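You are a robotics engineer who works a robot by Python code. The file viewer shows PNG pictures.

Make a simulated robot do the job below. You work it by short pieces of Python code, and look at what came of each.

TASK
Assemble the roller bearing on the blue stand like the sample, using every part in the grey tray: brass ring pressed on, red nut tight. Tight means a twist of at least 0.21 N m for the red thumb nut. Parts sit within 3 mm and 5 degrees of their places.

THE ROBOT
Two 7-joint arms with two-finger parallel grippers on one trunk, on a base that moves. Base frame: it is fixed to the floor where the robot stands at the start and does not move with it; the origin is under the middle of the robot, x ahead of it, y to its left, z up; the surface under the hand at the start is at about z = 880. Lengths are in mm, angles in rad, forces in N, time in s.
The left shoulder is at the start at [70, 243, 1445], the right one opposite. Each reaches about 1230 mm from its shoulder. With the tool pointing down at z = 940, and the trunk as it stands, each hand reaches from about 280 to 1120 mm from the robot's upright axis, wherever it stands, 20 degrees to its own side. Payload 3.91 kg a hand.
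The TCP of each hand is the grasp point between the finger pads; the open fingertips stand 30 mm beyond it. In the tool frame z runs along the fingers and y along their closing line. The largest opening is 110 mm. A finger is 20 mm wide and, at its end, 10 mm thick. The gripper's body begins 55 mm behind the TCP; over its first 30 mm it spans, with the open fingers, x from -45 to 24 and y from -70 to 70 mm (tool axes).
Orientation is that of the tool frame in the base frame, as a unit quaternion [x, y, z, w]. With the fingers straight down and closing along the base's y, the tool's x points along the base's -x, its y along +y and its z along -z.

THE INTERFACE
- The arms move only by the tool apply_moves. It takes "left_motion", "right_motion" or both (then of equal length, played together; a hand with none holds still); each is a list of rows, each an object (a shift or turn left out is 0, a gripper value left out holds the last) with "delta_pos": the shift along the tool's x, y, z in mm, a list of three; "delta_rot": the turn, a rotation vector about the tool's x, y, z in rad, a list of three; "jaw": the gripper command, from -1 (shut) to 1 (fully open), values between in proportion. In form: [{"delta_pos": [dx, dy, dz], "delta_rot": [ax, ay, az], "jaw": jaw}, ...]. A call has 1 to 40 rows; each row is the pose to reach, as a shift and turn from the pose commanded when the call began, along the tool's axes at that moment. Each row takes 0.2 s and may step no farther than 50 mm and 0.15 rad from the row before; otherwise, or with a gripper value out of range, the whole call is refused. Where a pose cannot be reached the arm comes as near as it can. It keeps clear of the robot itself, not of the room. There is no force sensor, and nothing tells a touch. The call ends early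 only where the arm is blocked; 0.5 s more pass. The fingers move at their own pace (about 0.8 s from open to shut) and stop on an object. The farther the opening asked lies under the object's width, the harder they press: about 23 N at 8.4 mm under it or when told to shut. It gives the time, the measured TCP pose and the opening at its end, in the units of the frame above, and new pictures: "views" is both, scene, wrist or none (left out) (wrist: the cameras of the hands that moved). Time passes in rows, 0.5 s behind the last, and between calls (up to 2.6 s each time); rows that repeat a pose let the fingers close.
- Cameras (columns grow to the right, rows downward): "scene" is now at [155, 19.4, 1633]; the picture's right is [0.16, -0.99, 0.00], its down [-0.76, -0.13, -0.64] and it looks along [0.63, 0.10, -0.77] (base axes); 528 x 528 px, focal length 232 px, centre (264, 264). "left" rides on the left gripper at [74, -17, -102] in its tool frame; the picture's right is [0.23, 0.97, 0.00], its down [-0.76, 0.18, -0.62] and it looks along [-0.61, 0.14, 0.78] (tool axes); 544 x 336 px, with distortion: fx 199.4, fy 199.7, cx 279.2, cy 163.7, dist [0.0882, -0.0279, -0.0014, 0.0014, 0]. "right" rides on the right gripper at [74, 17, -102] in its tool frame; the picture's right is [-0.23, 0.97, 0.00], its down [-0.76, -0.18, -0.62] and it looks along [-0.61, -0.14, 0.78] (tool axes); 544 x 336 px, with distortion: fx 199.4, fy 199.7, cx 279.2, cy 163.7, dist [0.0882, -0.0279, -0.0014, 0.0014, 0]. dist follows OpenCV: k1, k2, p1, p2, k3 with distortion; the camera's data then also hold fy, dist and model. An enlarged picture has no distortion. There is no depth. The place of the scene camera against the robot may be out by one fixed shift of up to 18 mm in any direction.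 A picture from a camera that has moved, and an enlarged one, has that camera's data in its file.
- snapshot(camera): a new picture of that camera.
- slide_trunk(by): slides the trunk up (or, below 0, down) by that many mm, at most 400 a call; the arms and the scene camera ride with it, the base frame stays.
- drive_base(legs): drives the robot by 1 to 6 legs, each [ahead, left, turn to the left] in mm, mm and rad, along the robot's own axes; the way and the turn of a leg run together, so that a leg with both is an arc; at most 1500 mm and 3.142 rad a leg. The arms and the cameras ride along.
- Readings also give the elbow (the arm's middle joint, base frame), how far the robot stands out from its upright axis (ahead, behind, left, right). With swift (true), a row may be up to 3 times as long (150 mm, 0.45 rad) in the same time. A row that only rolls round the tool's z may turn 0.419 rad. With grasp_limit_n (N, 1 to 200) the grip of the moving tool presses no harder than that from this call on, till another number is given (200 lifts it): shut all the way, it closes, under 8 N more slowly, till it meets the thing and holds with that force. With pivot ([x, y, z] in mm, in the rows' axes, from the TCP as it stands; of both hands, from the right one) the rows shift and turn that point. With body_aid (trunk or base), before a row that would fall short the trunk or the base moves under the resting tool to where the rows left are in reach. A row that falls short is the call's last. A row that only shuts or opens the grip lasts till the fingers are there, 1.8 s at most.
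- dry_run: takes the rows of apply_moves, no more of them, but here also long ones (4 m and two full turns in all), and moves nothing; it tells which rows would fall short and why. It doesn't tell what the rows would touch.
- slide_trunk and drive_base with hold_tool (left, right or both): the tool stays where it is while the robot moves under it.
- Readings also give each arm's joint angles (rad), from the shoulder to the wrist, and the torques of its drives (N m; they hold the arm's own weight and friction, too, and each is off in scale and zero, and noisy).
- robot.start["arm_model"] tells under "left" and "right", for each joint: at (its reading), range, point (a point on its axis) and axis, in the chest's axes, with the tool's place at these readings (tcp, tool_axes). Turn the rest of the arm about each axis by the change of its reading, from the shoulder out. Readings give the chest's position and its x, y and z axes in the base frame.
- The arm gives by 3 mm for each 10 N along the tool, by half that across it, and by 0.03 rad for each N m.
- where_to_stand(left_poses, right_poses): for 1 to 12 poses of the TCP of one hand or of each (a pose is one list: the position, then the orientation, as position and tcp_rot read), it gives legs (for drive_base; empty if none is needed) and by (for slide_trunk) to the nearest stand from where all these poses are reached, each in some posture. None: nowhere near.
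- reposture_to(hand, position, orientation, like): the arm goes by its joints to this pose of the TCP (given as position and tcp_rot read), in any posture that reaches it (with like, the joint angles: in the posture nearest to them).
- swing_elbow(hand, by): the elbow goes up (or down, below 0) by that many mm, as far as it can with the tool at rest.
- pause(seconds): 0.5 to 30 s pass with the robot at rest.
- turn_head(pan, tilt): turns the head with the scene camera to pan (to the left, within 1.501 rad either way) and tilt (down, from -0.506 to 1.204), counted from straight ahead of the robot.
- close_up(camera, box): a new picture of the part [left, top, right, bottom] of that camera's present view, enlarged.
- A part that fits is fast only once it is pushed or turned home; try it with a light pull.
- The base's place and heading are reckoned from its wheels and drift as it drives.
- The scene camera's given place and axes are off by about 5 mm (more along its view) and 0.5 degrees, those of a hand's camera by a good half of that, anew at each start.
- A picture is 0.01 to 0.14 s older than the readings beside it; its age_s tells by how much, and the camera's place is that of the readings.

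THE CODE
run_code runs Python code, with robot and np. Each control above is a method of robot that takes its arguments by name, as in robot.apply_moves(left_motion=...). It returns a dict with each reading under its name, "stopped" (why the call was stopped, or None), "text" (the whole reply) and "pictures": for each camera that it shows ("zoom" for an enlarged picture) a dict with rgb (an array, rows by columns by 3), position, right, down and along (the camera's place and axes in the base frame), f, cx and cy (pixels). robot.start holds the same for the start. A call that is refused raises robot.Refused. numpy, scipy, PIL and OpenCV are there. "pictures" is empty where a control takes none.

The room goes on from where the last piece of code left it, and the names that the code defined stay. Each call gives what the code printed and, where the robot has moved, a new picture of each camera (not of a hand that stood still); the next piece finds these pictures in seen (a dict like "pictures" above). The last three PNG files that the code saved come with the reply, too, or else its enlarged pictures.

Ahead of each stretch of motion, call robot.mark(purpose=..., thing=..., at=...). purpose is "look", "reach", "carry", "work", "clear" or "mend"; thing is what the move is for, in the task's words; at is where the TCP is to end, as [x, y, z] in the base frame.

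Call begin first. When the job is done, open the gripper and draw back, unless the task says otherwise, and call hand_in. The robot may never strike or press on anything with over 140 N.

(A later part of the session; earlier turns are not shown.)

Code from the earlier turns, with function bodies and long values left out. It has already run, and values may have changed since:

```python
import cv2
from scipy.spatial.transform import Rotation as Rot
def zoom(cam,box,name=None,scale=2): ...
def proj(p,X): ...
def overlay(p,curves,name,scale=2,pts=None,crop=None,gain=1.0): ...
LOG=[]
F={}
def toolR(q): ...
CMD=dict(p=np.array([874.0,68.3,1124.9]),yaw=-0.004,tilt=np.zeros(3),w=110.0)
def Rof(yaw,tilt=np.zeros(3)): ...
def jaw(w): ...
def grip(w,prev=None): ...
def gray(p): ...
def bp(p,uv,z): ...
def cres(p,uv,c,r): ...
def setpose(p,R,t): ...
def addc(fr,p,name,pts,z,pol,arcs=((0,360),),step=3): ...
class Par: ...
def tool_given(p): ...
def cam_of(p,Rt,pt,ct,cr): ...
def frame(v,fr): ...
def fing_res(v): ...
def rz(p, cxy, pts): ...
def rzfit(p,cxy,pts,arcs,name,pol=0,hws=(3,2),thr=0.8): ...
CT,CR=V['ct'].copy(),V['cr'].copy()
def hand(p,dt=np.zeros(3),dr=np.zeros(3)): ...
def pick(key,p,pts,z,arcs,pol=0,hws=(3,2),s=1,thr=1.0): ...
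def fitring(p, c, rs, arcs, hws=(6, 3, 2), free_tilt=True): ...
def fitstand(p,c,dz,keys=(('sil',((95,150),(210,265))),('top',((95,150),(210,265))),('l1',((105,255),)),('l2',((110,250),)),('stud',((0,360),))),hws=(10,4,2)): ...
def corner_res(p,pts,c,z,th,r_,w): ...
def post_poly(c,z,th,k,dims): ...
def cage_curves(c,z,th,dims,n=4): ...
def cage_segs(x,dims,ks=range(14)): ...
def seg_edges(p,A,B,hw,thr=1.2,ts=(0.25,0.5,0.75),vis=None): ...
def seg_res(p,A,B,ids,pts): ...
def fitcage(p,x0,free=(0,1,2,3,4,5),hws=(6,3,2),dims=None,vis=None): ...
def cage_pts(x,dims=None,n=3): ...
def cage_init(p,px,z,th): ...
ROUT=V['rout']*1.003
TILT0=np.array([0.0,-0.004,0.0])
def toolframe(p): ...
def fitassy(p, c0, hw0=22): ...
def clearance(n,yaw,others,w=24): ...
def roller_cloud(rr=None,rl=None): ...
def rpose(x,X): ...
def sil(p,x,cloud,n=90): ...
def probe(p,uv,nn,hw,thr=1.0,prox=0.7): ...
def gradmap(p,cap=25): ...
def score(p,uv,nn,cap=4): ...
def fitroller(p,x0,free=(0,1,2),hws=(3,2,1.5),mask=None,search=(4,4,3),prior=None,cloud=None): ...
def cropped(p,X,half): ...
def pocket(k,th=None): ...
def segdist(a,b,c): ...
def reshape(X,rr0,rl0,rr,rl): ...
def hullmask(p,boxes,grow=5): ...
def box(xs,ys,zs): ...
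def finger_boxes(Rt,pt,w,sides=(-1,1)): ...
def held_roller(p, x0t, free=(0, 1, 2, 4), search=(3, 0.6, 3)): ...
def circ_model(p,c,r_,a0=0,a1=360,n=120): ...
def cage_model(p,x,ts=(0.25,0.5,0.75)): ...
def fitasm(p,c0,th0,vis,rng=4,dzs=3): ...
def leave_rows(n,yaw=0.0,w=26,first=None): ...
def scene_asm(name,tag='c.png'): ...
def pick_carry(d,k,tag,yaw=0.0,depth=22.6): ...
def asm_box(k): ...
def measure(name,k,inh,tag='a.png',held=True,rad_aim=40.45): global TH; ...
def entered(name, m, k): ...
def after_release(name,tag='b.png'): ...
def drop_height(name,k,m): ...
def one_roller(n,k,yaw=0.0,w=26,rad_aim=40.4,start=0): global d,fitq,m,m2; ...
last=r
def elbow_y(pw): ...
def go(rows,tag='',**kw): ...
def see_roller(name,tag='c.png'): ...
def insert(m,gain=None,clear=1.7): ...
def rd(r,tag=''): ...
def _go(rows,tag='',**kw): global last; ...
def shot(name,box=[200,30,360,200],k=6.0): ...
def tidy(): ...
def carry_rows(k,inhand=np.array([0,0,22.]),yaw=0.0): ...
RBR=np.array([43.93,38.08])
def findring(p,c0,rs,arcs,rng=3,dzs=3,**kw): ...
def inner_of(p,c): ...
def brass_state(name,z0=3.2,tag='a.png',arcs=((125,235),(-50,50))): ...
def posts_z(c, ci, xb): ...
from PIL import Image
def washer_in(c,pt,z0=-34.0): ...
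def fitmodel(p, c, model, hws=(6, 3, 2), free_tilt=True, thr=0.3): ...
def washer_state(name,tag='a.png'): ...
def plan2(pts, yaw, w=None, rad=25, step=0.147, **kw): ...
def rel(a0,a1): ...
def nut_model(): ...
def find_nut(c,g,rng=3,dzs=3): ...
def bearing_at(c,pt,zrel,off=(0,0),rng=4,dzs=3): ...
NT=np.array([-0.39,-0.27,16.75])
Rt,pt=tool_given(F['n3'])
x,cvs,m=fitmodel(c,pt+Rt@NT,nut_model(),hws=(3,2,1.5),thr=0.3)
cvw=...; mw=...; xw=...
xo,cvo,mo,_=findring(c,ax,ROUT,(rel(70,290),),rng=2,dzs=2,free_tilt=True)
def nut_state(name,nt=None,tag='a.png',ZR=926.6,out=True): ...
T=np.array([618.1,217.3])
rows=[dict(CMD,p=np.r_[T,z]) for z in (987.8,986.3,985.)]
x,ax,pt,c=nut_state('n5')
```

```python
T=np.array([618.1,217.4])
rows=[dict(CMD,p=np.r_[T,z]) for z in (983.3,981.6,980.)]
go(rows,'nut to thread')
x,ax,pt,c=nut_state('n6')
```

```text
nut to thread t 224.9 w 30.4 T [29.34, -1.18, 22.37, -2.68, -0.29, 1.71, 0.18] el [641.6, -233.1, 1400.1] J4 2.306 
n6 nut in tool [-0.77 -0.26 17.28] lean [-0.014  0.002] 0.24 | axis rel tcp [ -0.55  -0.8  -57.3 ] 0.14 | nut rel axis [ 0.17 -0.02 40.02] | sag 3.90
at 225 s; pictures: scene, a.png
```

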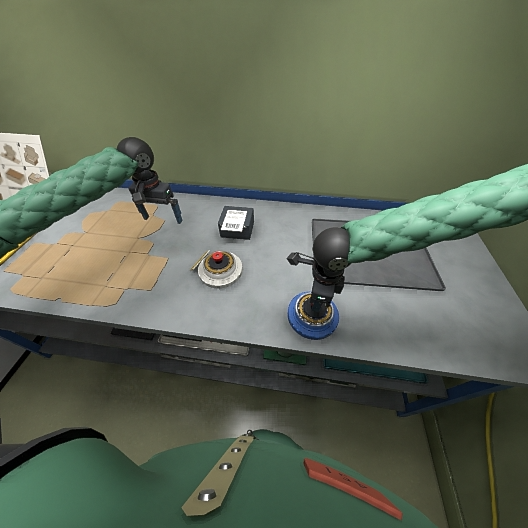

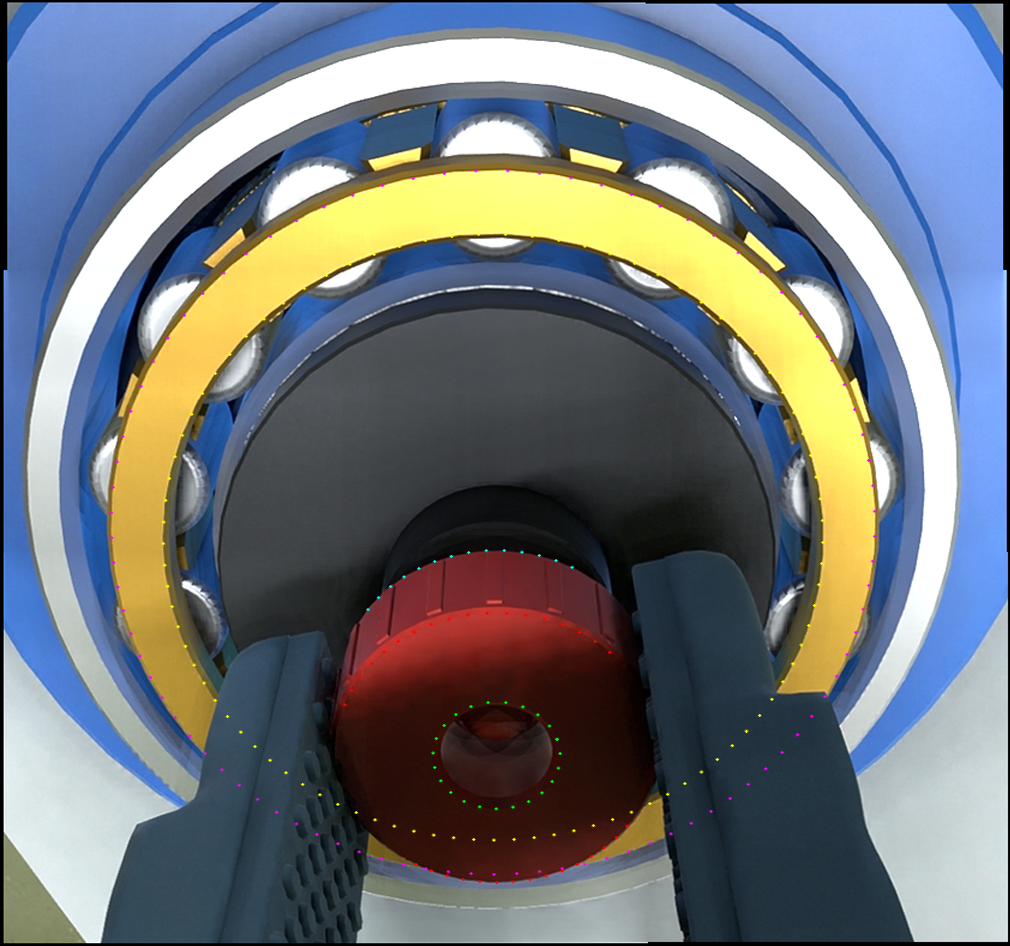

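```python
def roll_rows(th,step=0.41):
    n=int(np.ceil(abs(th)/step))+1; inc=np.ones(n); inc[0]=inc[-1]=0.5; g=np.cumsum(inc)/inc.sum()
    return [dict(CMD,yaw=CMD['yaw']-th*f) for f in g]
def torows(rows):
    R0=Rof(CMD['yaw'],CMD['tilt']); out=[]
    for s in rows:
        rv=(R0.inv()*Rof(s['yaw'],s['tilt'])).as_rotvec()
        if np.allclose(s['tilt'],CMD['tilt']): rv=np.array([0,0,CMD['yaw']-s['yaw']])
        out.append(dict(delta_pos=[float(x) for x in R0.inv().apply(s['p']-CMD['p'])],delta_rot=[float(x) for x in rv],jaw=jaw(s['w'])))
    return out
rows=roll_rows(5.74)
print(np.round([r['delta_rot'][2] for r in torows(rows)],2),(Rof(4.6,CMD['tilt']).inv()*Rof(4.3,CMD['tilt'])).as_rotvec())
d=robot.dry_run(right_motion=torows(rows)); print(d['text'][:600])
S0=zoom('scene',[291,290,335,334],'b.png',1.5)
```

```text
[0.19 0.57 0.96 1.34 1.72 2.1  2.49 2.87 3.25 3.64 4.02 4.4  4.78 5.17 5.55 5.74] [0.  0.  0.3]
every row is in reach
at 225 s; pictures: scene, b.png
```

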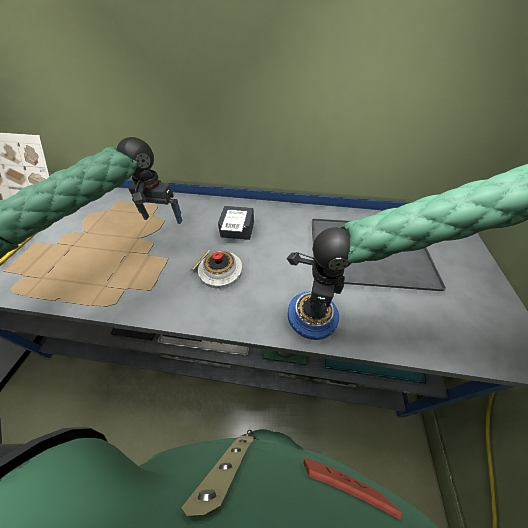

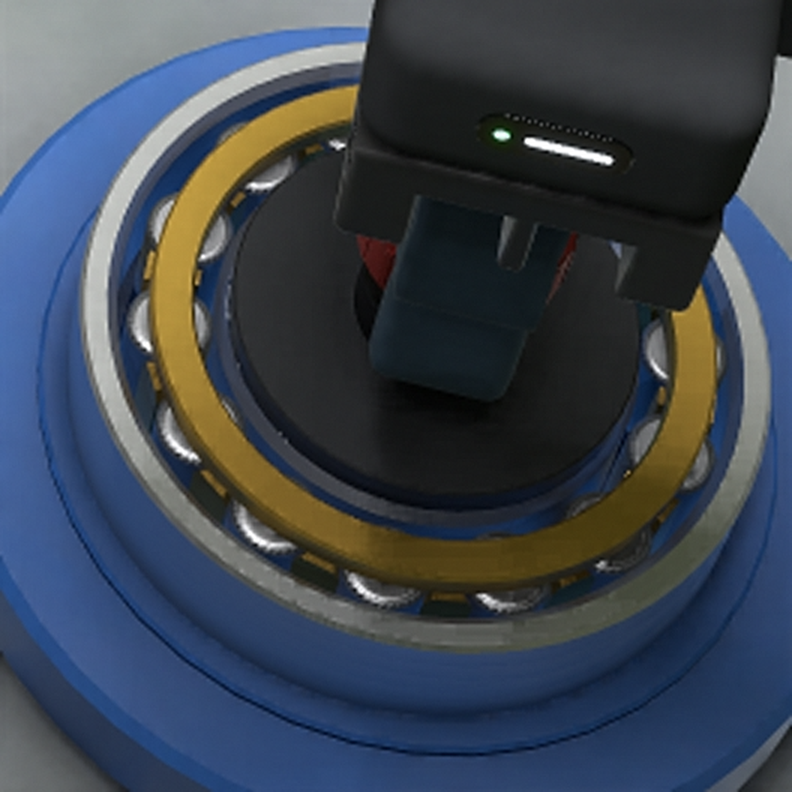

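```python
robot.mark(purpose="work",thing="red nut",at=[618.1,217.4,976.])
def standshift(S1,S0=S0):
    # how far the near rollers have moved in the head camera's picture (px of the enlarged picture, 8 px = 1 mm)
    a=cv2.cvtColor(np.asarray(S0['rgb'],np.uint8),cv2.COLOR_RGB2GRAY).astype(np.float32); b=cv2.cvtColor(np.asarray(S1['rgb'],np.uint8),cv2.COLOR_RGB2GRAY).astype(np.float32)
    out=[]
    for (l,t,r_,bt) in ((150,330,280,415),(85,190,150,310),(30,400,200,500)):
        m=cv2.matchTemplate(b[max(t-25,0):bt+25,max(l-25,0):r_+25],a[t:bt,l:r_],cv2.TM_CCOEFF_NORMED); _,v,_,loc=cv2.minMaxLoc(m); out.append((loc[0]-min(25,l),loc[1]-25,round(v,2)))
    return out
go(roll_rows(0.4),'start nut')
S1=zoom('scene',[291,290,335,334],'b.png',1.5); print(standshift(S1))
x,ax,pt,c=nut_state('n7',nt=np.array([-.7,-.27,17.1]))
```

```text
start nut t 225.9 w 30.4 T [31.79, 1.0, 22.61, -4.34, -1.48, 1.41, 0.31] el [641.7, -243.1, 1384.9] J4 2.304 
[(-2, -3, 0.93), (-2, -3, 0.98), (-1, -2, 0.98)]
n7 nut in tool [-0.79 -0.24 17.05] lean [-0.01   0.007] 0.3 | axis rel tcp [ -0.91  -0.56 -56.99] 0.12 | nut rel axis [ 0.3  -0.08 39.94] | sag 3.59
at 226 s; pictures: scene, right, b.png, a.png
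```

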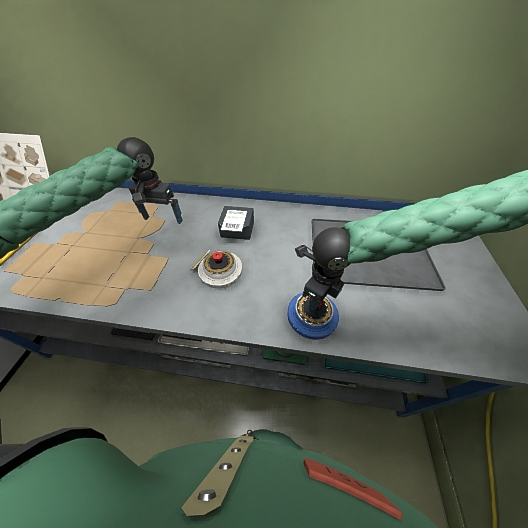

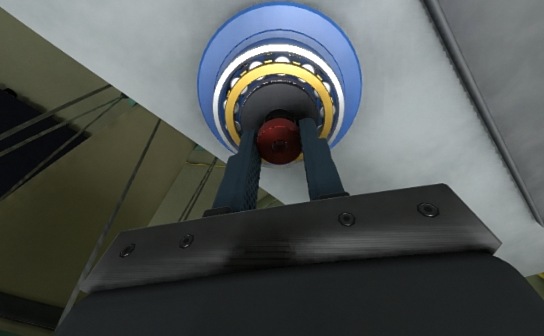

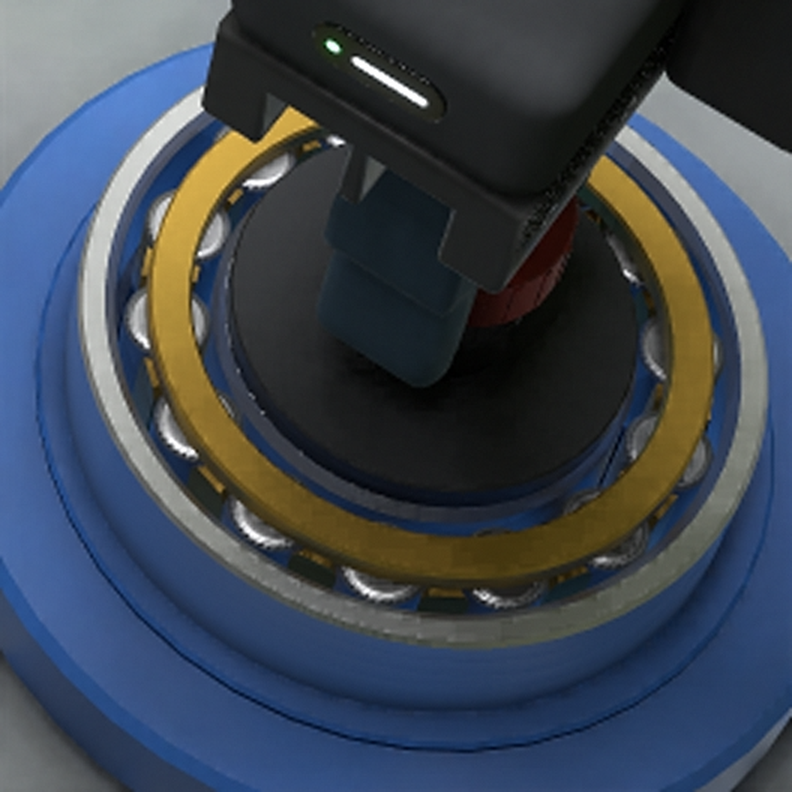

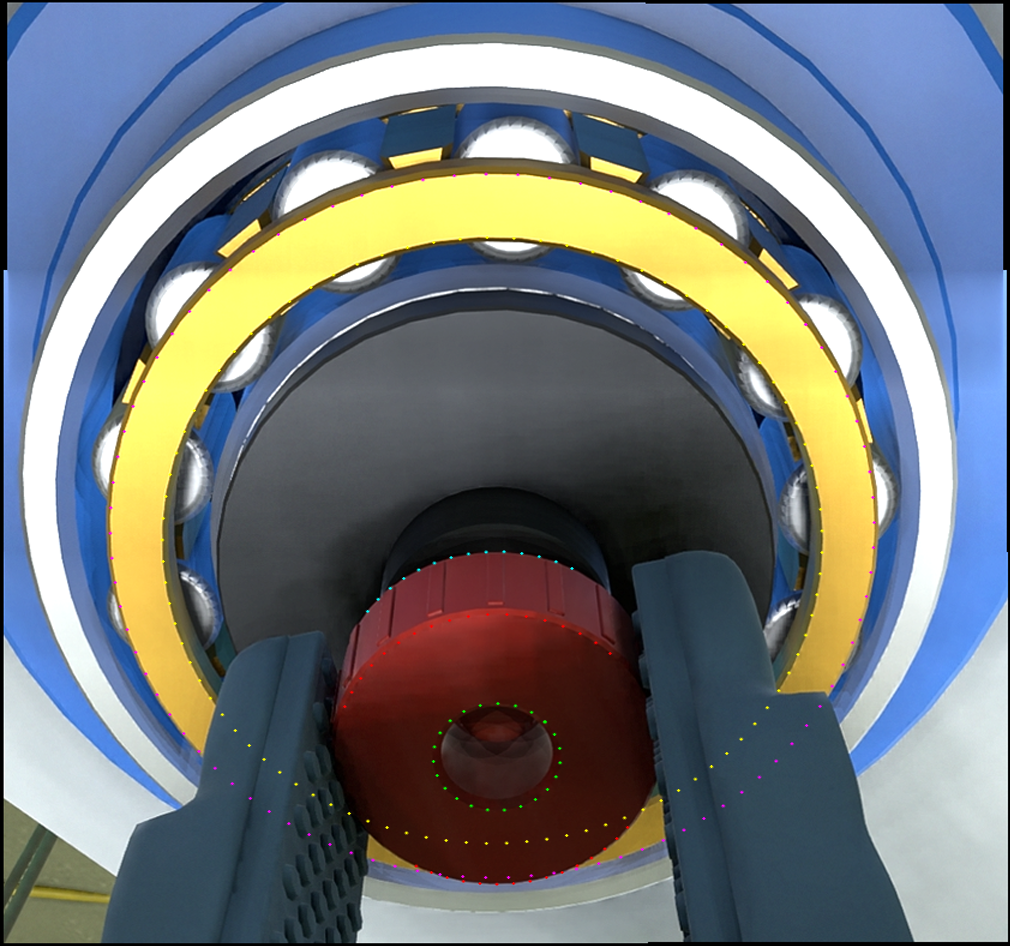

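```python
go(roll_rows(5.34),'stroke 1')
print(last['right_joint angles'],last['right_position'])
S1=zoom('scene',[291,290,335,334]); print(standshift(S1))
x,ax,pt,c=nut_state('n8',nt=np.array([-.7,-.27,17.1]))
```

```text
stroke 1 t 229.3 w 30.4 T [29.11, 5.68, 22.98, -1.99, -0.96, 0.27, 0.33] el [595.0, -285.1, 1209.6] J4 2.302 
[1.288, 0.703, -1.644, 2.302, 1.232, -1.531, 2.761] [619.2, 215.1, 982.5]
[(-3, 4, 0.94), (-2, 5, 0.96), (-2, 4, 0.98)]
n8 nut in tool [-0.73 -0.28 16.6 ] lean [-0.007 -0.011] 0.27 | axis rel tcp [  0.08  -0.8  -55.32] 0.15 | nut rel axis [-0.05 -0.04 38.72] | sag 1.92
at 229 s; pictures: scene, right, a.png
```

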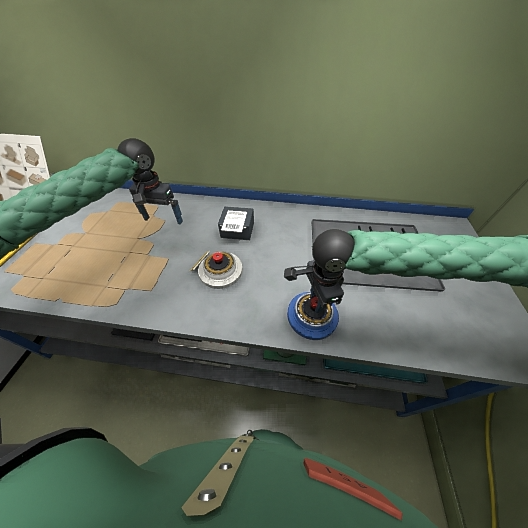

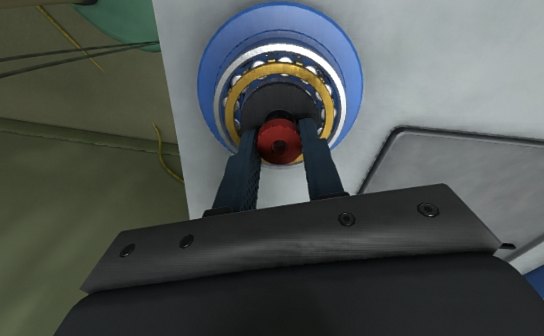

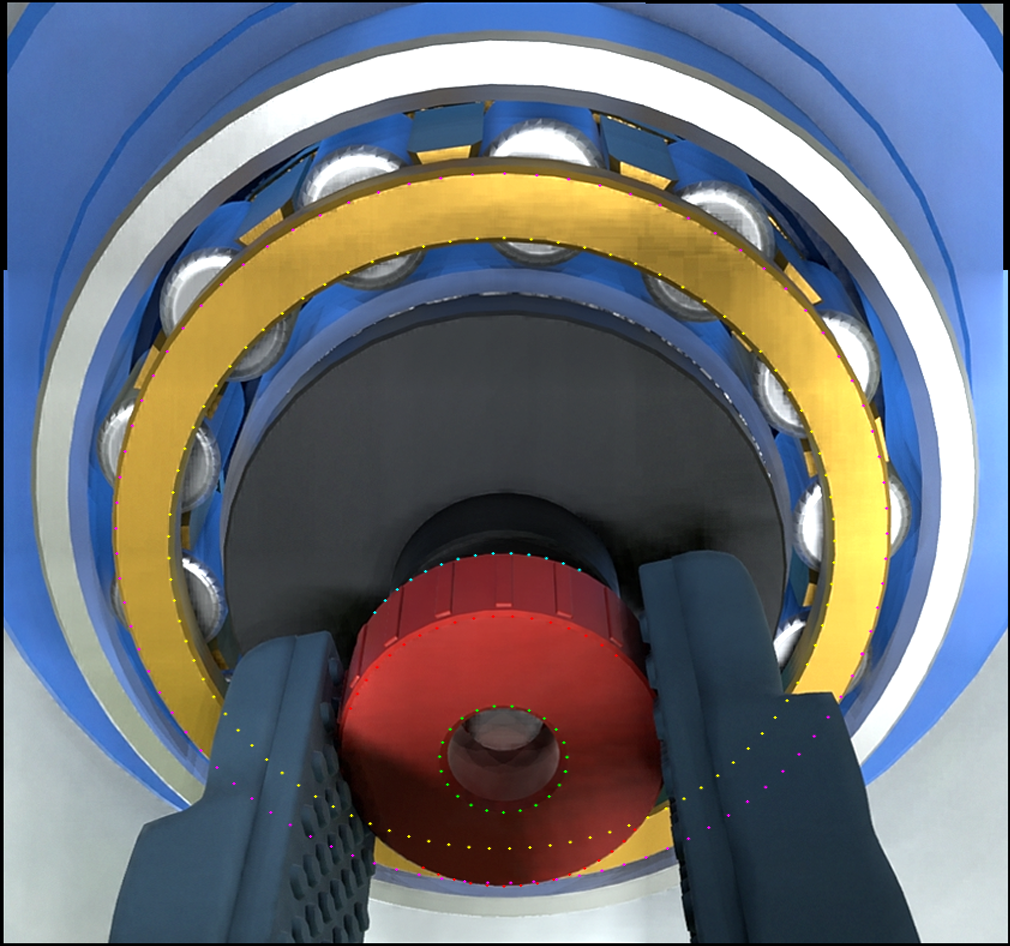

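```python
def roll_from(s0,th,dz=0.,step=0.41):
    n=int(np.ceil(abs(th)/step))+1; inc=np.ones(n); inc[0]=inc[-1]=0.5; g=np.cumsum(inc)/inc.sum()
    return [dict(s0,yaw=s0['yaw']-th*f,p=s0['p']+[0,0,dz*f]) for f in g]
def rewind(th,dz,dxy=(0,0)):
    a=grip(44); s=dict(a[-1],p=CMD['p']+[dxy[0],dxy[1],dz],yaw=CMD['yaw']+0.14)
    return a+[s]+roll_from(s,-(th-0.14),step=0.415)
rows=rewind(5.74,-0.5); rows+=grip(0,rows); n0=len(rows)
try:
    go(rows+roll_from(rows[-1],5.74,dz=-1.37),'stroke 2')
except robot.Refused as e:
    print('refused',e); go(rows+roll_from(rows[-1],5.74),'stroke 2')
print(last['right_joint angles'],last['right_position'],CMD)
S1=zoom('scene',[291,290,335,334]); print(standshift(S1))
def nut_state(name,tag='a.png',ZR=926.6,h=38.,out=True):
    p=shot(name,asm_box(0)); c=hand(p); Rt,pt=tool_given(p)
    ax,cvb,m2=bearing_at(c,pt,ZR-CMD['p'][2],rng=3.5,dzs=4)
    best=None
    for dh in np.arange(-1.5,1.6,0.5):
        x,cvs,m=fitmodel(c,ax+[0,0,h+dh],nut_model(),hws=(3,2,1.5),thr=0.3,free_tilt=False)
        m_=m+0.1*np.linalg.norm(x[:2]-ax[:2])
        if best is None or m_<best[3]: best=(x,cvs,m,m_)
    x,cvs,m,_=best
    print(name,'nut in tool',(Rt.T@(x[:3]-pt)).round(2),round(m,2),'| axis rel tcp',(ax-pt).round(2),round(m2,2),'| nut rel axis',(x[:3]-ax).round(2),'| sag %.2f'%(pt[2]-ax[2]-(CMD['p'][2]-ZR)))
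    if out: overlay(c,cvs+cvb,tag,scale=1.2,gain=1.6)
    return x,ax,pt,c
x,ax,pt,c=nut_state('n9',h=37.3)
```

```text
stroke 2 t 237.3 w 30.4 T [32.2, 6.64, 27.41, 0.45, -0.87, 0.0, 0.41] el [594.8, -283.6, 1208.7] J4 2.302 
[1.283, 0.703, -1.646, 2.302, 1.223, -1.529, 2.758] [616.0, 217.3, 977.7] {'p': array([618.1 , 217.4 , 978.13]), 'yaw': np.float64(-1.1400000000000006), 'tilt': array([ 0.   , -0.004,  0.   ]), 'w': 0}
[(-2, 4, 0.93), (-1, 4, 0.95), (-1, 4, 0.97)]
n9 nut in tool [-0.13 -0.16 12.97] 0.24 | axis rel tcp [  0.05  -0.76 -51.06] 0.15 | nut rel axis [-0.14  0.5  38.09] | sag -0.47
at 237 s; pictures: scene, right, a.png
```

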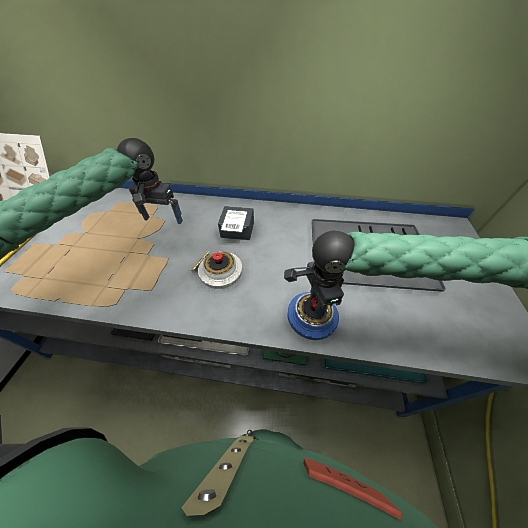

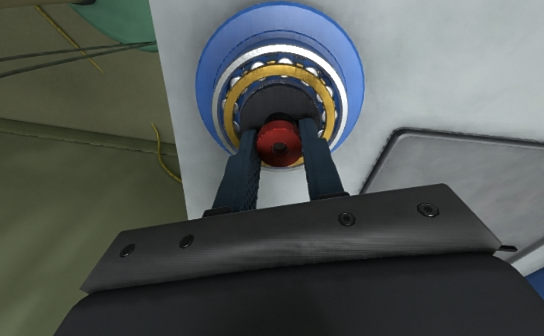

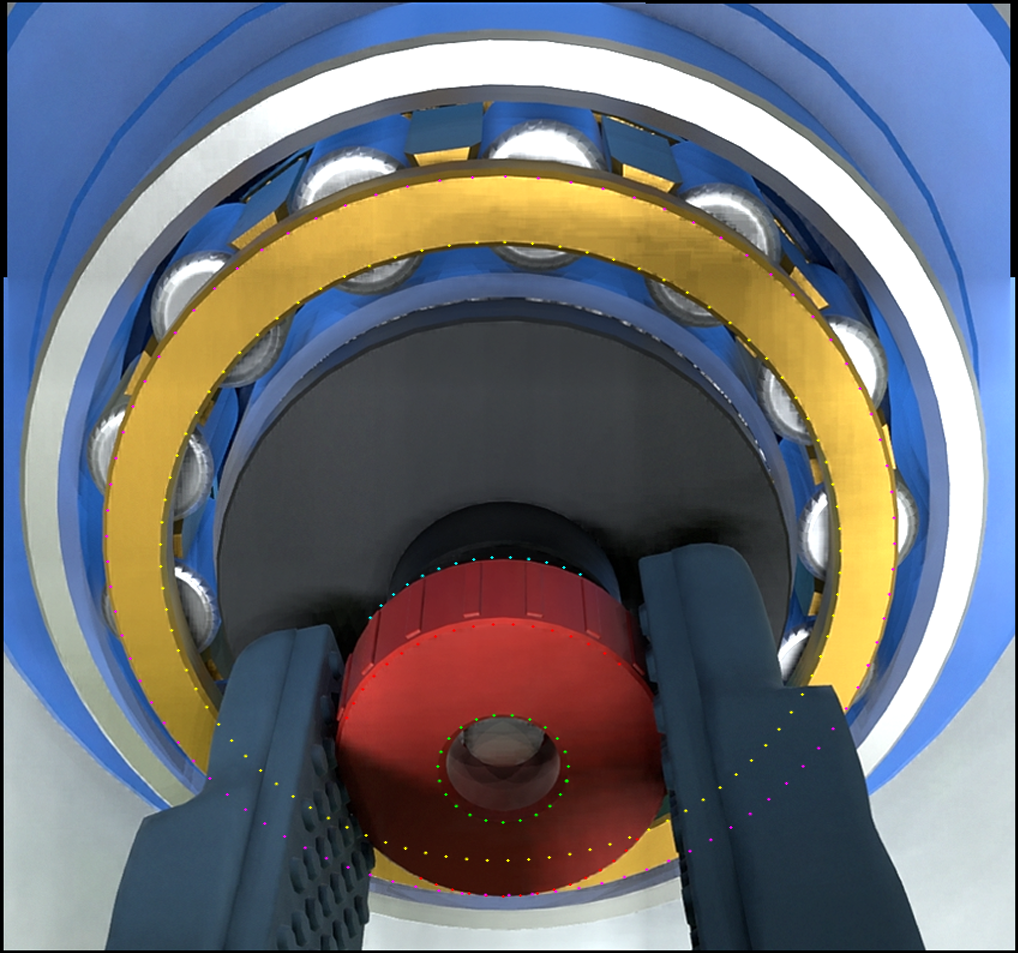

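```python
def nut_height(c,ax,h0):
    out=[]
    for h in h0+np.arange(-2,2.01,0.05):
        s=0
        for r_,dh,arcs in nut_model():
            for a0,a1 in arcs:
                X,nn=circ_model(c,ax+[0,0,h+dh],r_,a0,a1,60); s+=score(c,proj(c,X)[None],nn[None],cap=4)[0]
        out.append((s,h))
    s=np.array(out); k=s[:,0]>s[:,0].max()-0.1*np.ptp(s[:,0]); return round(float(s[k,1].mean()),2)
print('n9',nut_height(c,ax,37.3))
for i,h in ((3,35.95),(4,34.6)):
    rows=rewind(5.74,0.6); rows+=grip(0,rows)
    go(rows+roll_from(rows[-1],5.74,dz=-1.37),'stroke %d'%i)
    S1=zoom('scene',[291,290,335,334]); sh=standshift(S1); print(sh)
    x,ax,pt,c=nut_state('n%d'%(i+7),h=h); hh=nut_height(c,ax,h); print('height',hh)
    if abs(hh-h)>0.7 or max(abs(sh[0][0]),abs(sh[0][1]))>8: break
```

```text
n9 37.42
stroke 3 t 245.8 w 30.4 T [32.3, 2.52, 27.83, 0.18, -0.31, 0.81, 0.55] el [594.8, -283.6, 1208.7] J4 2.3 
[(-3, 1, 0.93), (-4, 1, 0.95), (-2, 2, 0.97)]
n10 nut in tool [ 0.62 -0.19 13.43] 0.22 | axis rel tcp [ -0.38  -0.06 -50.07] 0.16 | nut rel axis [-0.04  0.46 36.64] | sag -0.69
height 36.08
stroke 4 t 254.3 w 30.4 T [32.13, 5.87, 26.41, -0.39, -0.42, -0.41, 0.3] el [592.9, -283.8, 1200.9] J4 2.302 
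[(0, 0, 0.95), (0, 0, 0.97), (0, 0, 0.98)]
n11 nut in tool [-0.06 -0.18 13.97] 0.23 | axis rel tcp [ -0.07  -0.66 -49.27] 0.16 | nut rel axis [-0.07  0.47 35.31] | sag -0.72
height 34.75
at 254 s; pictures: scene, a.png
```

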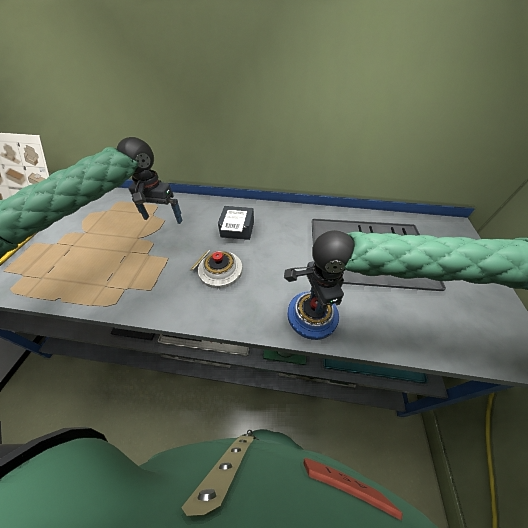

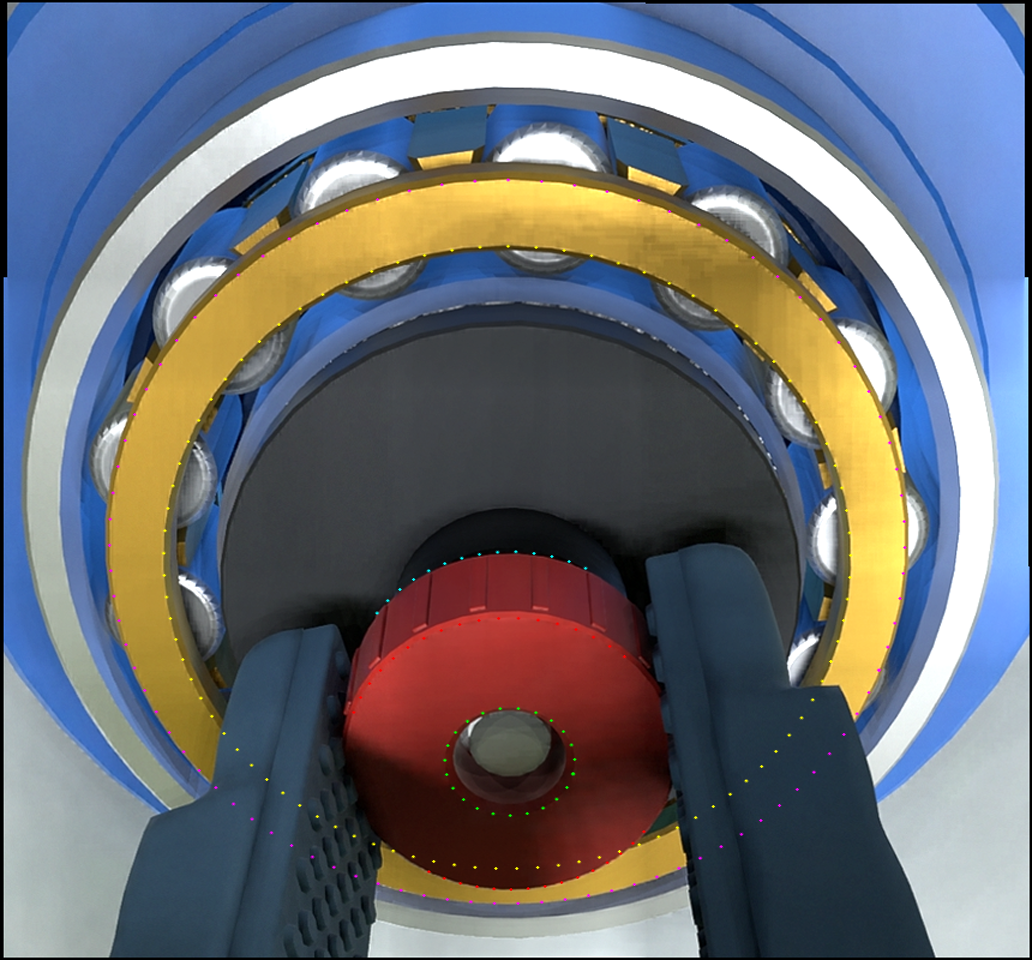

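```python
from scipy.ndimage import map_coordinates, gaussian_filter1d
def unroll(c,cen,span=50):
    # the nut's near side laid flat: rows = depth under its top, columns = angle from the camera's side
    a0=np.degrees(np.arctan2(*(c['position']-cen)[1::-1])); A=np.arange(-span,span+.01,0.25); Z=np.arange(1,-13,-0.1)
    X=np.stack([cen[0]+16.05*np.cos(np.radians(a0+A))[None]+0*Z[:,None],cen[1]+16.05*np.sin(np.radians(a0+A))[None]+0*Z[:,None],cen[2]+Z[:,None]+0*A[None]],-1)
    uv=proj(c,X.reshape(-1,3))-0.5; im=np.asarray(c['rgb'],float).sum(2)
    return map_coordinates(im,[uv[:,1],uv[:,0]],order=1).reshape(len(Z),len(A)),A,Z,a0
ims=[]
for nm,h in (('n8',38.75),('n9',37.42),('n10',36.08),('n11',34.75)):
    q=F[nm]; cq=hand(q); Rq,pq=tool_given(q); a_,_,_=bearing_at(cq,pq,926.6-q['cmd']['p'][2],rng=2,dzs=3)
    U,A,Z,a0=unroll(cq,a_+[0,0,h]); ims.append(U)
im=np.concatenate(ims); im=np.clip((im-im.mean())/im.std()*60+128,0,255).astype(np.uint8)
Image.fromarray(im).resize((im.shape[1]*2,im.shape[0]*2)).save('a.png')
```

```text
at 254 s; pictures: a.png
```

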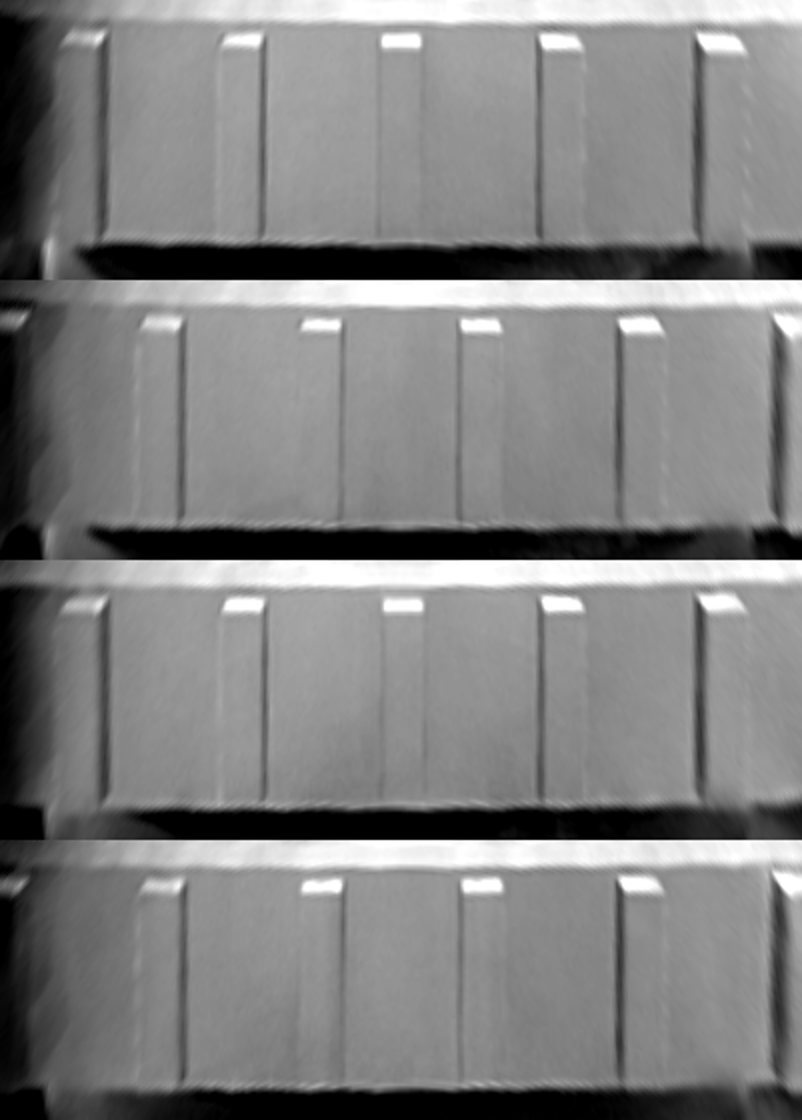

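```python
def ribs(c,cen):
    U,A,Z,a0=unroll(c,cen); b=U[(Z<-0.6)&(Z>-2.0)].max(0)-U[(Z<-2.5)&(Z>-4)].mean(0); k=np.abs(A)<=30
    z=((b-b[k].mean())*np.exp(1j*np.radians(A*18)))[k].sum(); return round(np.degrees(np.angle(z))/18,2),U
def check(name,h):
    S1=zoom('scene',[291,290,335,334],'b.png',1.5); sh=standshift(S1)
    x,ax,pt,c=nut_state(name,h=h); hh=nut_height(c,ax,h); ph,U=ribs(c,ax+[0,0,hh])
    print('stand',sh,'| nut top',hh,'| rib phase',ph,'| J7',last['right_joint angles'][6],'T7',last['right_joint torques'][6]); return hh,ph
print('n11 ribs',ribs(c,ax+[0,0,34.75])[0])
rows=rewind(5.74,0.9); rows+=grip(0,rows)
go(rows+roll_from(rows[-1],5.74,dz=-1.2),'stroke 5',grasp_limit_n=5)
check('n12',33.6)
```

```text
n11 ribs 9.98
stroke 5 t 263.3 w 31.7 T [31.25, 3.88, 25.68, -0.44, -0.51, 0.72, 0.37] el [592.4, -286.0, 1202.8] J4 2.302 
n12 nut in tool [ 0.88 -0.18 14.33] 0.27 | axis rel tcp [ -0.41   0.27 -49.03] 0.16 | nut rel axis [-0.08  0.38 34.7 ] | sag -0.66
stand [(-1, -2, 0.94), (-1, -2, 0.96), (-1, -2, 0.97)] | nut top 34.2 | rib phase -3.3 | J7 2.759 T7 0.37
at 263 s; pictures: scene, b.png, a.png
```

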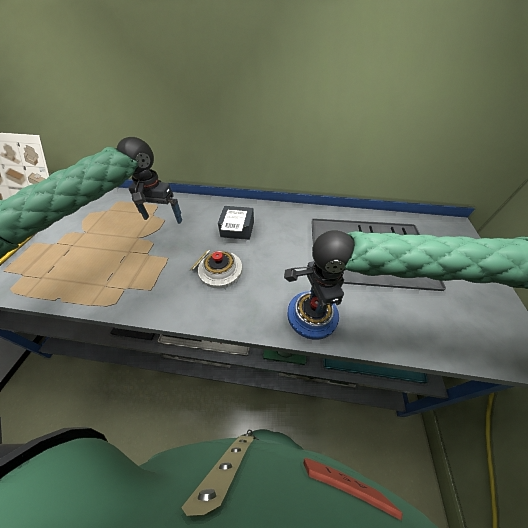

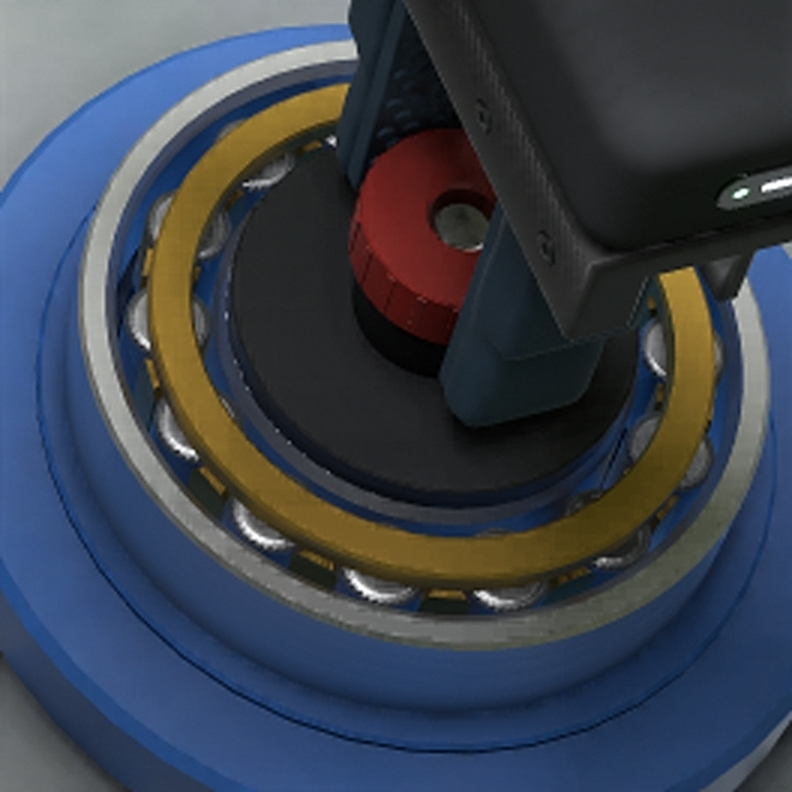

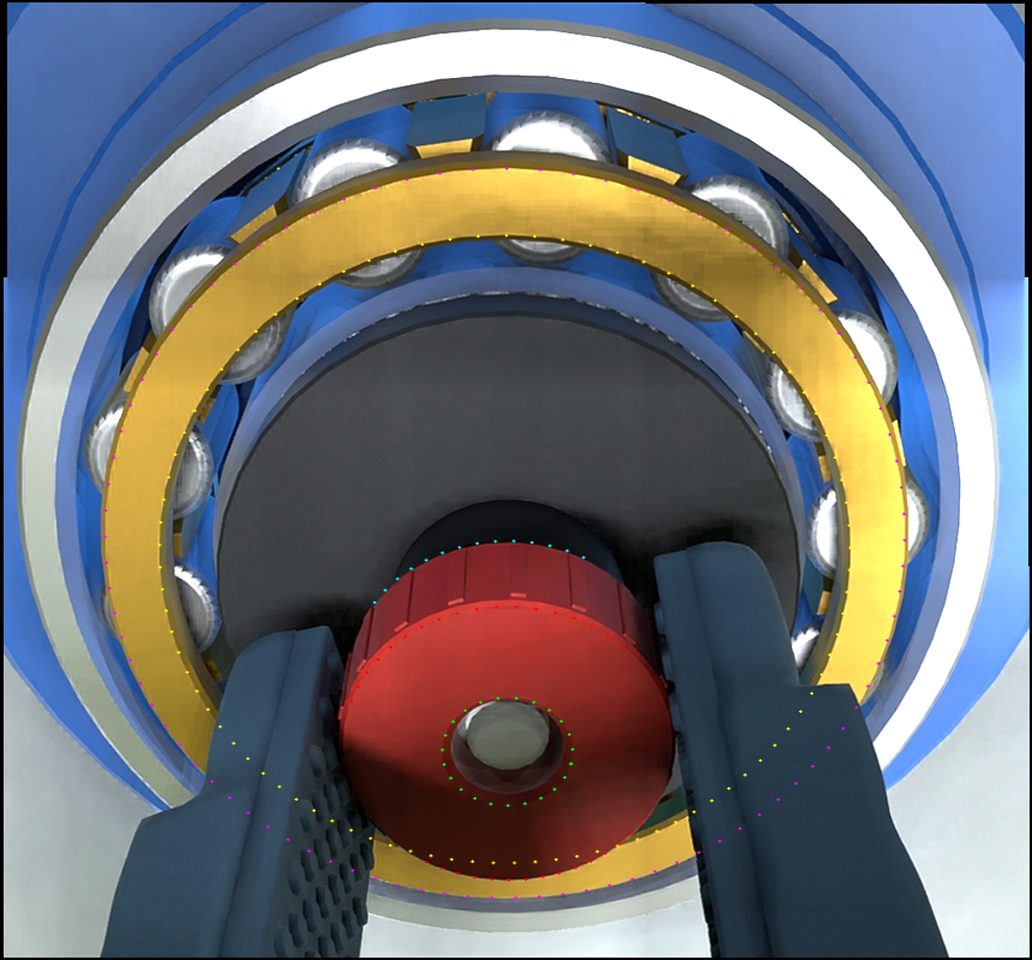

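```python
def T7(n=4):
    v=[last['right_joint torques'][6]]+[robot.pause(seconds=0.5)['right_joint torques'][6] for _ in range(n-1)]
    print('T7',v,'mean over rest level %.2f'%(np.mean(v)-0.37)); return v
rows=rewind(np.radians(100),0.3); rows+=grip(0,rows)
go(rows,'firm grip',grasp_limit_n=200)
check('n13',34.2)
go(roll_from(CMD,0.2,step=0.1),'tighten 1')
T7(3)
check('n14',34.2)
```

```text
firm grip t 266.0 w 30.5 T [33.93, 4.35, 26.15, 0.34, -0.27, -0.41, 0.4] el [612.5, -279.3, 1265.9] J4 2.302 
n13 nut in tool [-0.2  -0.22 15.29] 0.4 | axis rel tcp [  0.53   0.34 -49.43] 0.16 | nut rel axis [-0.18 -0.43 34.13] | sag -0.56
stand [(0, 4, 0.91), (0, 4, 0.97), (0, 4, 0.97)] | nut top 33.55 | rib phase -2.08 | J7 1.052 T7 0.4
tighten 1 t 267.2 w 30.6 T [31.04, 4.53, 26.19, 0.32, -0.55, -0.36, 0.35] el [609.9, -275.7, 1256.1] J4 2.302 
T7 [0.35, 0.61, 0.66] mean over rest level 0.17
n14 nut in tool [-0.41 -0.19 14.85] 0.35 | axis rel tcp [  1.07   0.47 -49.54] 0.16 | nut rel axis [-0.61 -0.52 34.7 ] | sag -0.45
stand [(-1, 4, 0.93), (-1, 4, 0.96), (0, 4, 0.96)] | nut top 33.65 | rib phase 9.03 | J7 1.248 T7 0.35
at 268 s; pictures: scene, right, b.png, a.png
```

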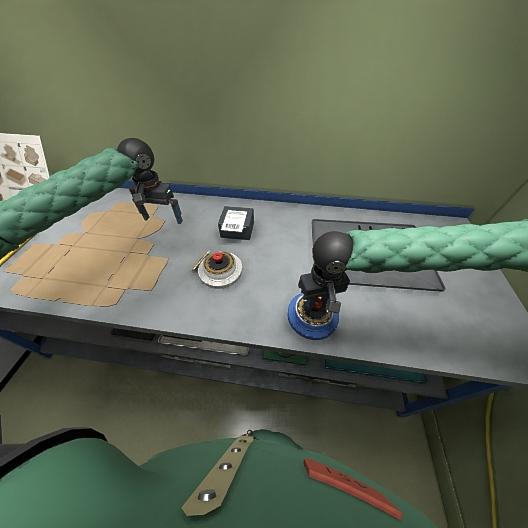

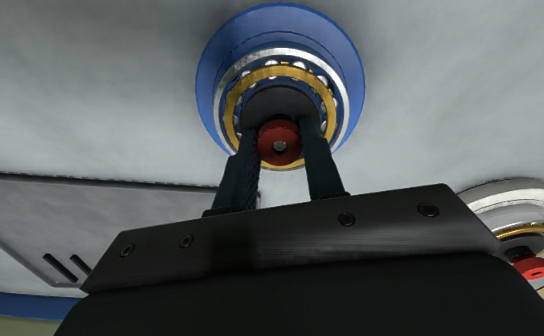

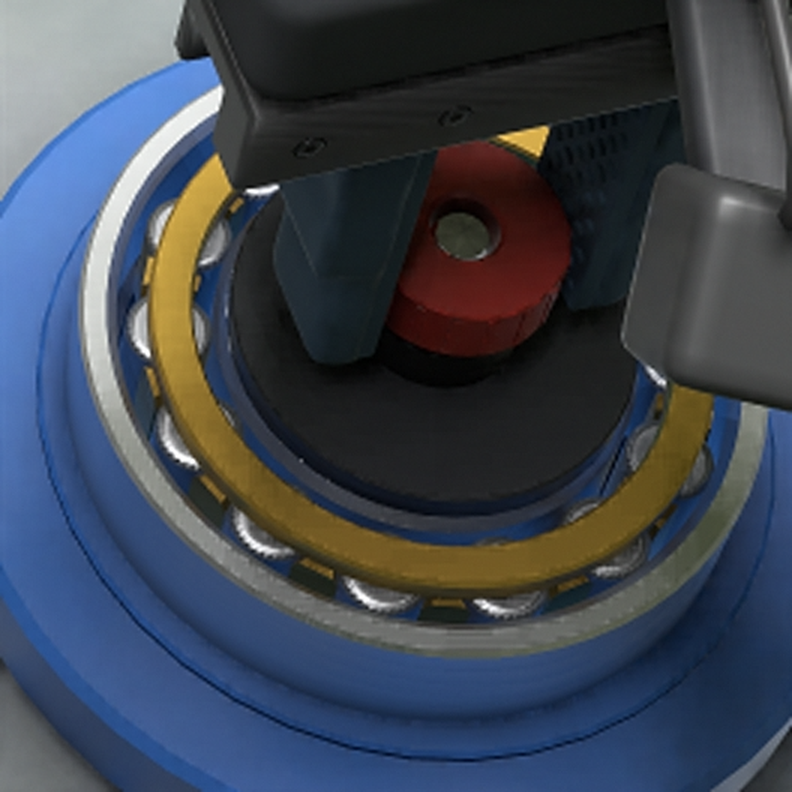

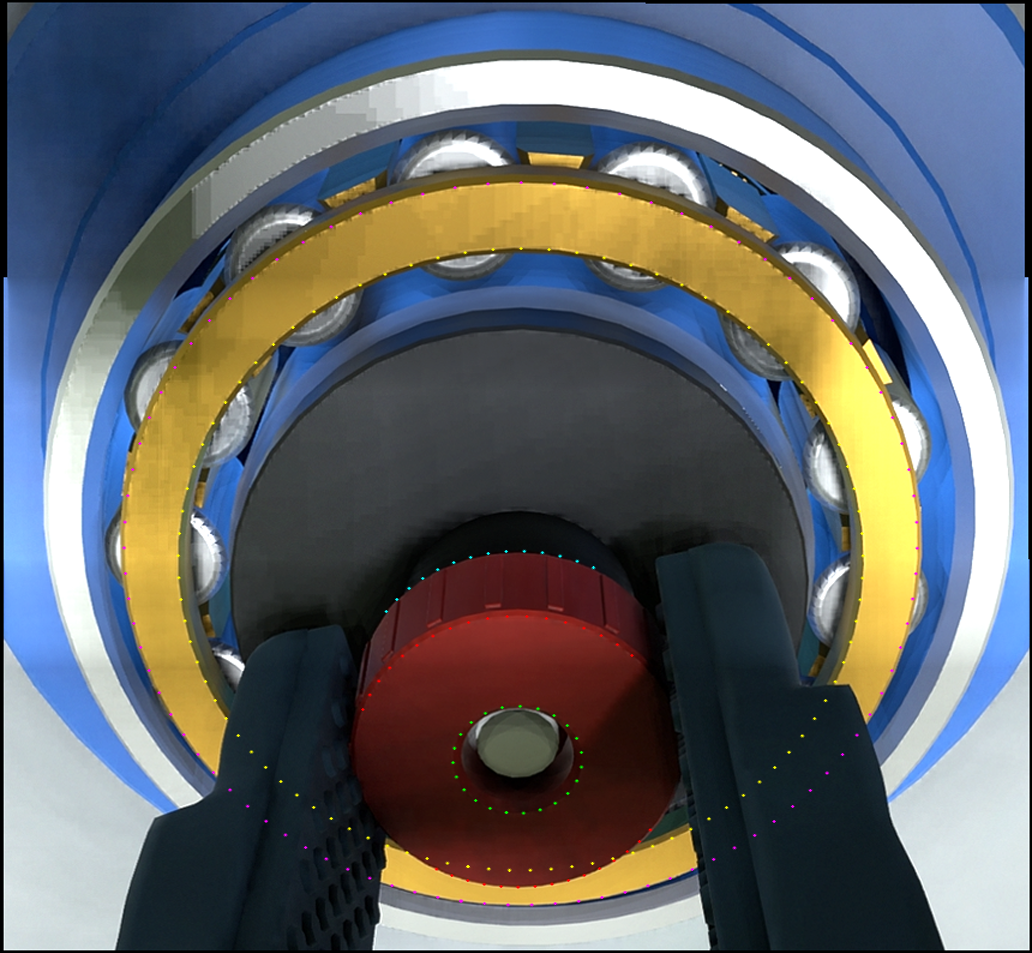

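```python
V=[robot.pause(seconds=0.5) for _ in range(10)]
v=np.array([r['right_joint torques'] for r in V]); print(v[:,6],v[:,6].mean(),v[:,6].std()); print([r['right_joint angles'][6] for r in V],[r['right_width'] for r in V])
allv=np.array([l[1]['right_joint torques'][6] for l in LOG[:-1] if 'right_joint torques' in l[1]]); print(len(allv),allv.mean(),allv.std())
print(np.array([r['left_joint torques'][6] for r in V]).std())
```

```text
[0.31 0.29 0.51 0.21 0.45 0.48 0.37 0.37 0.37 0.46] 0.382 0.08964373932405989
[1.25, 1.25, 1.25, 1.25, 1.25, 1.25, 1.25, 1.25, 1.25, 1.25] [30.6, 30.6, 30.6, 30.6, 30.6, 30.6, 30.6, 30.6, 30.6, 30.6]
118 0.390508474576271 0.10134558645685195
0.01399999999999999
at 273 s; pictures: scene
```

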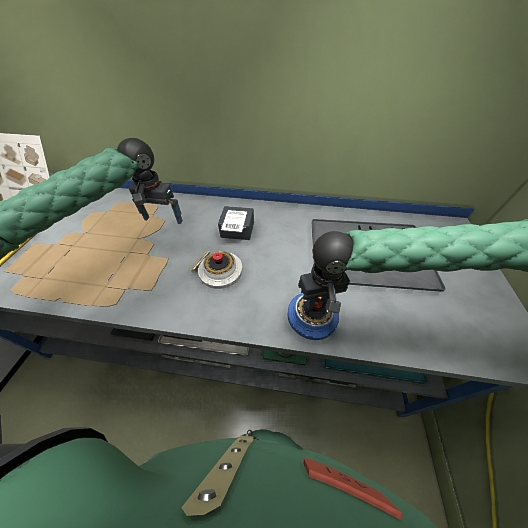

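```python
last=V[-1]
p=shot('n15',asm_box(0))
def polar(nm):
    q=F[nm]; Rq,pq=tool_given(q)
    # a nominal pose for the camera, so that reading noise does not enter
    Rn=Rof(0.0,TILT0).as_matrix(); cq=cam_of(q,Rn,np.array([0,0,49.5]),CT,CR)
    xb,cvb,m2,n2=findring(cq,np.array([0,0,2.9]),RBR,((85,275),),rng=2.5,dzs=2,free_tilt=False)
    A=np.radians(np.arange(110,250,0.05)); out=[]
    im=np.asarray(cq['rgb'],float).sum(2)
    for r_,dz in [(r_,-3.5) for r_ in np.arange(44.5,48.5,0.2)]:
        X=np.stack([xb[0]+r_*np.cos(A),xb[1]+r_*np.sin(A),np.full(len(A),xb[2]+dz)],1); uv=proj(cq,X)-0.5
        out.append(map_coordinates(im,[uv[:,1],uv[:,0]],order=1))
    return np.array(out),xb,cq
def shift(a,b,guess):
    a=np.abs(np.diff(gaussian_filter1d(a,4,axis=1),axis=1)); b=np.abs(np.diff(gaussian_filter1d(b,4,axis=1),axis=1))
    ks=np.arange(int(guess/0.05)-60,int(guess/0.05)+61); s=[]
    for k in ks:
        s.append(np.corrcoef(a[:,400:-400].ravel(),b[:,400+k:b.shape[1]-400+k].ravel())[0,1])
    j=int(np.argmax(s)); d=0.5*(s[j-1]-s[j+1])/(s[j-1]-2*s[j]+s[j+1]); return (ks[j]+d)*0.05,s[j]
P13,P14,P15=[polar(n) for n in ('n13','n14','n15')]
print('13->14',shift(P13[0],P14[0],11.5),'14->15',shift(P14[0],P15[0],0),'commanded',np.degrees(0.2))
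for P_ in (P13,P14,P15): print(P_[1][:3].round(2),ribs(P_[2],P_[1][:3]+[0.05,-0.05,31.0])[0])
for l in LOG[-3:]: print(l[0],l[1]['right_joint angles'],l[1]['right_tcp_rot'])
print(V[-1]['right_joint angles'],V[-1]['right_tcp_rot'])
```

```text
13->14 (np.float64(11.377244383453558), np.float64(0.7477697632898761)) 14->15 (np.float64(0.1135786625502272), np.float64(0.9724227907611971)) commanded 11.459155902616466
[0.44 0.16 2.9 ] -2.3
[1.07 0.09 2.76] 8.66
[1.06 0.06 2.77] 8.76
stroke 5 [1.279, 0.705, -1.642, 2.302, 1.222, -1.532, 2.759] [0.543, 0.84, -0.002, 0.003]
firm grip [1.435, 0.686, -1.812, 2.302, 1.258, -1.401, 1.052] [-0.297, 0.955, -0.002, 0.001]
tighten 1 [1.412, 0.691, -1.787, 2.302, 1.255, -1.421, 1.248] [-0.2, 0.98, -0.001, 0.001]
[1.412, 0.691, -1.787, 2.302, 1.257, -1.421, 1.25] [-0.198, 0.98, -0.001, 0.0]
at 273 s; pictures: 1112_zoom.png, 1113_zoom.png, 1114_zoom.png
```

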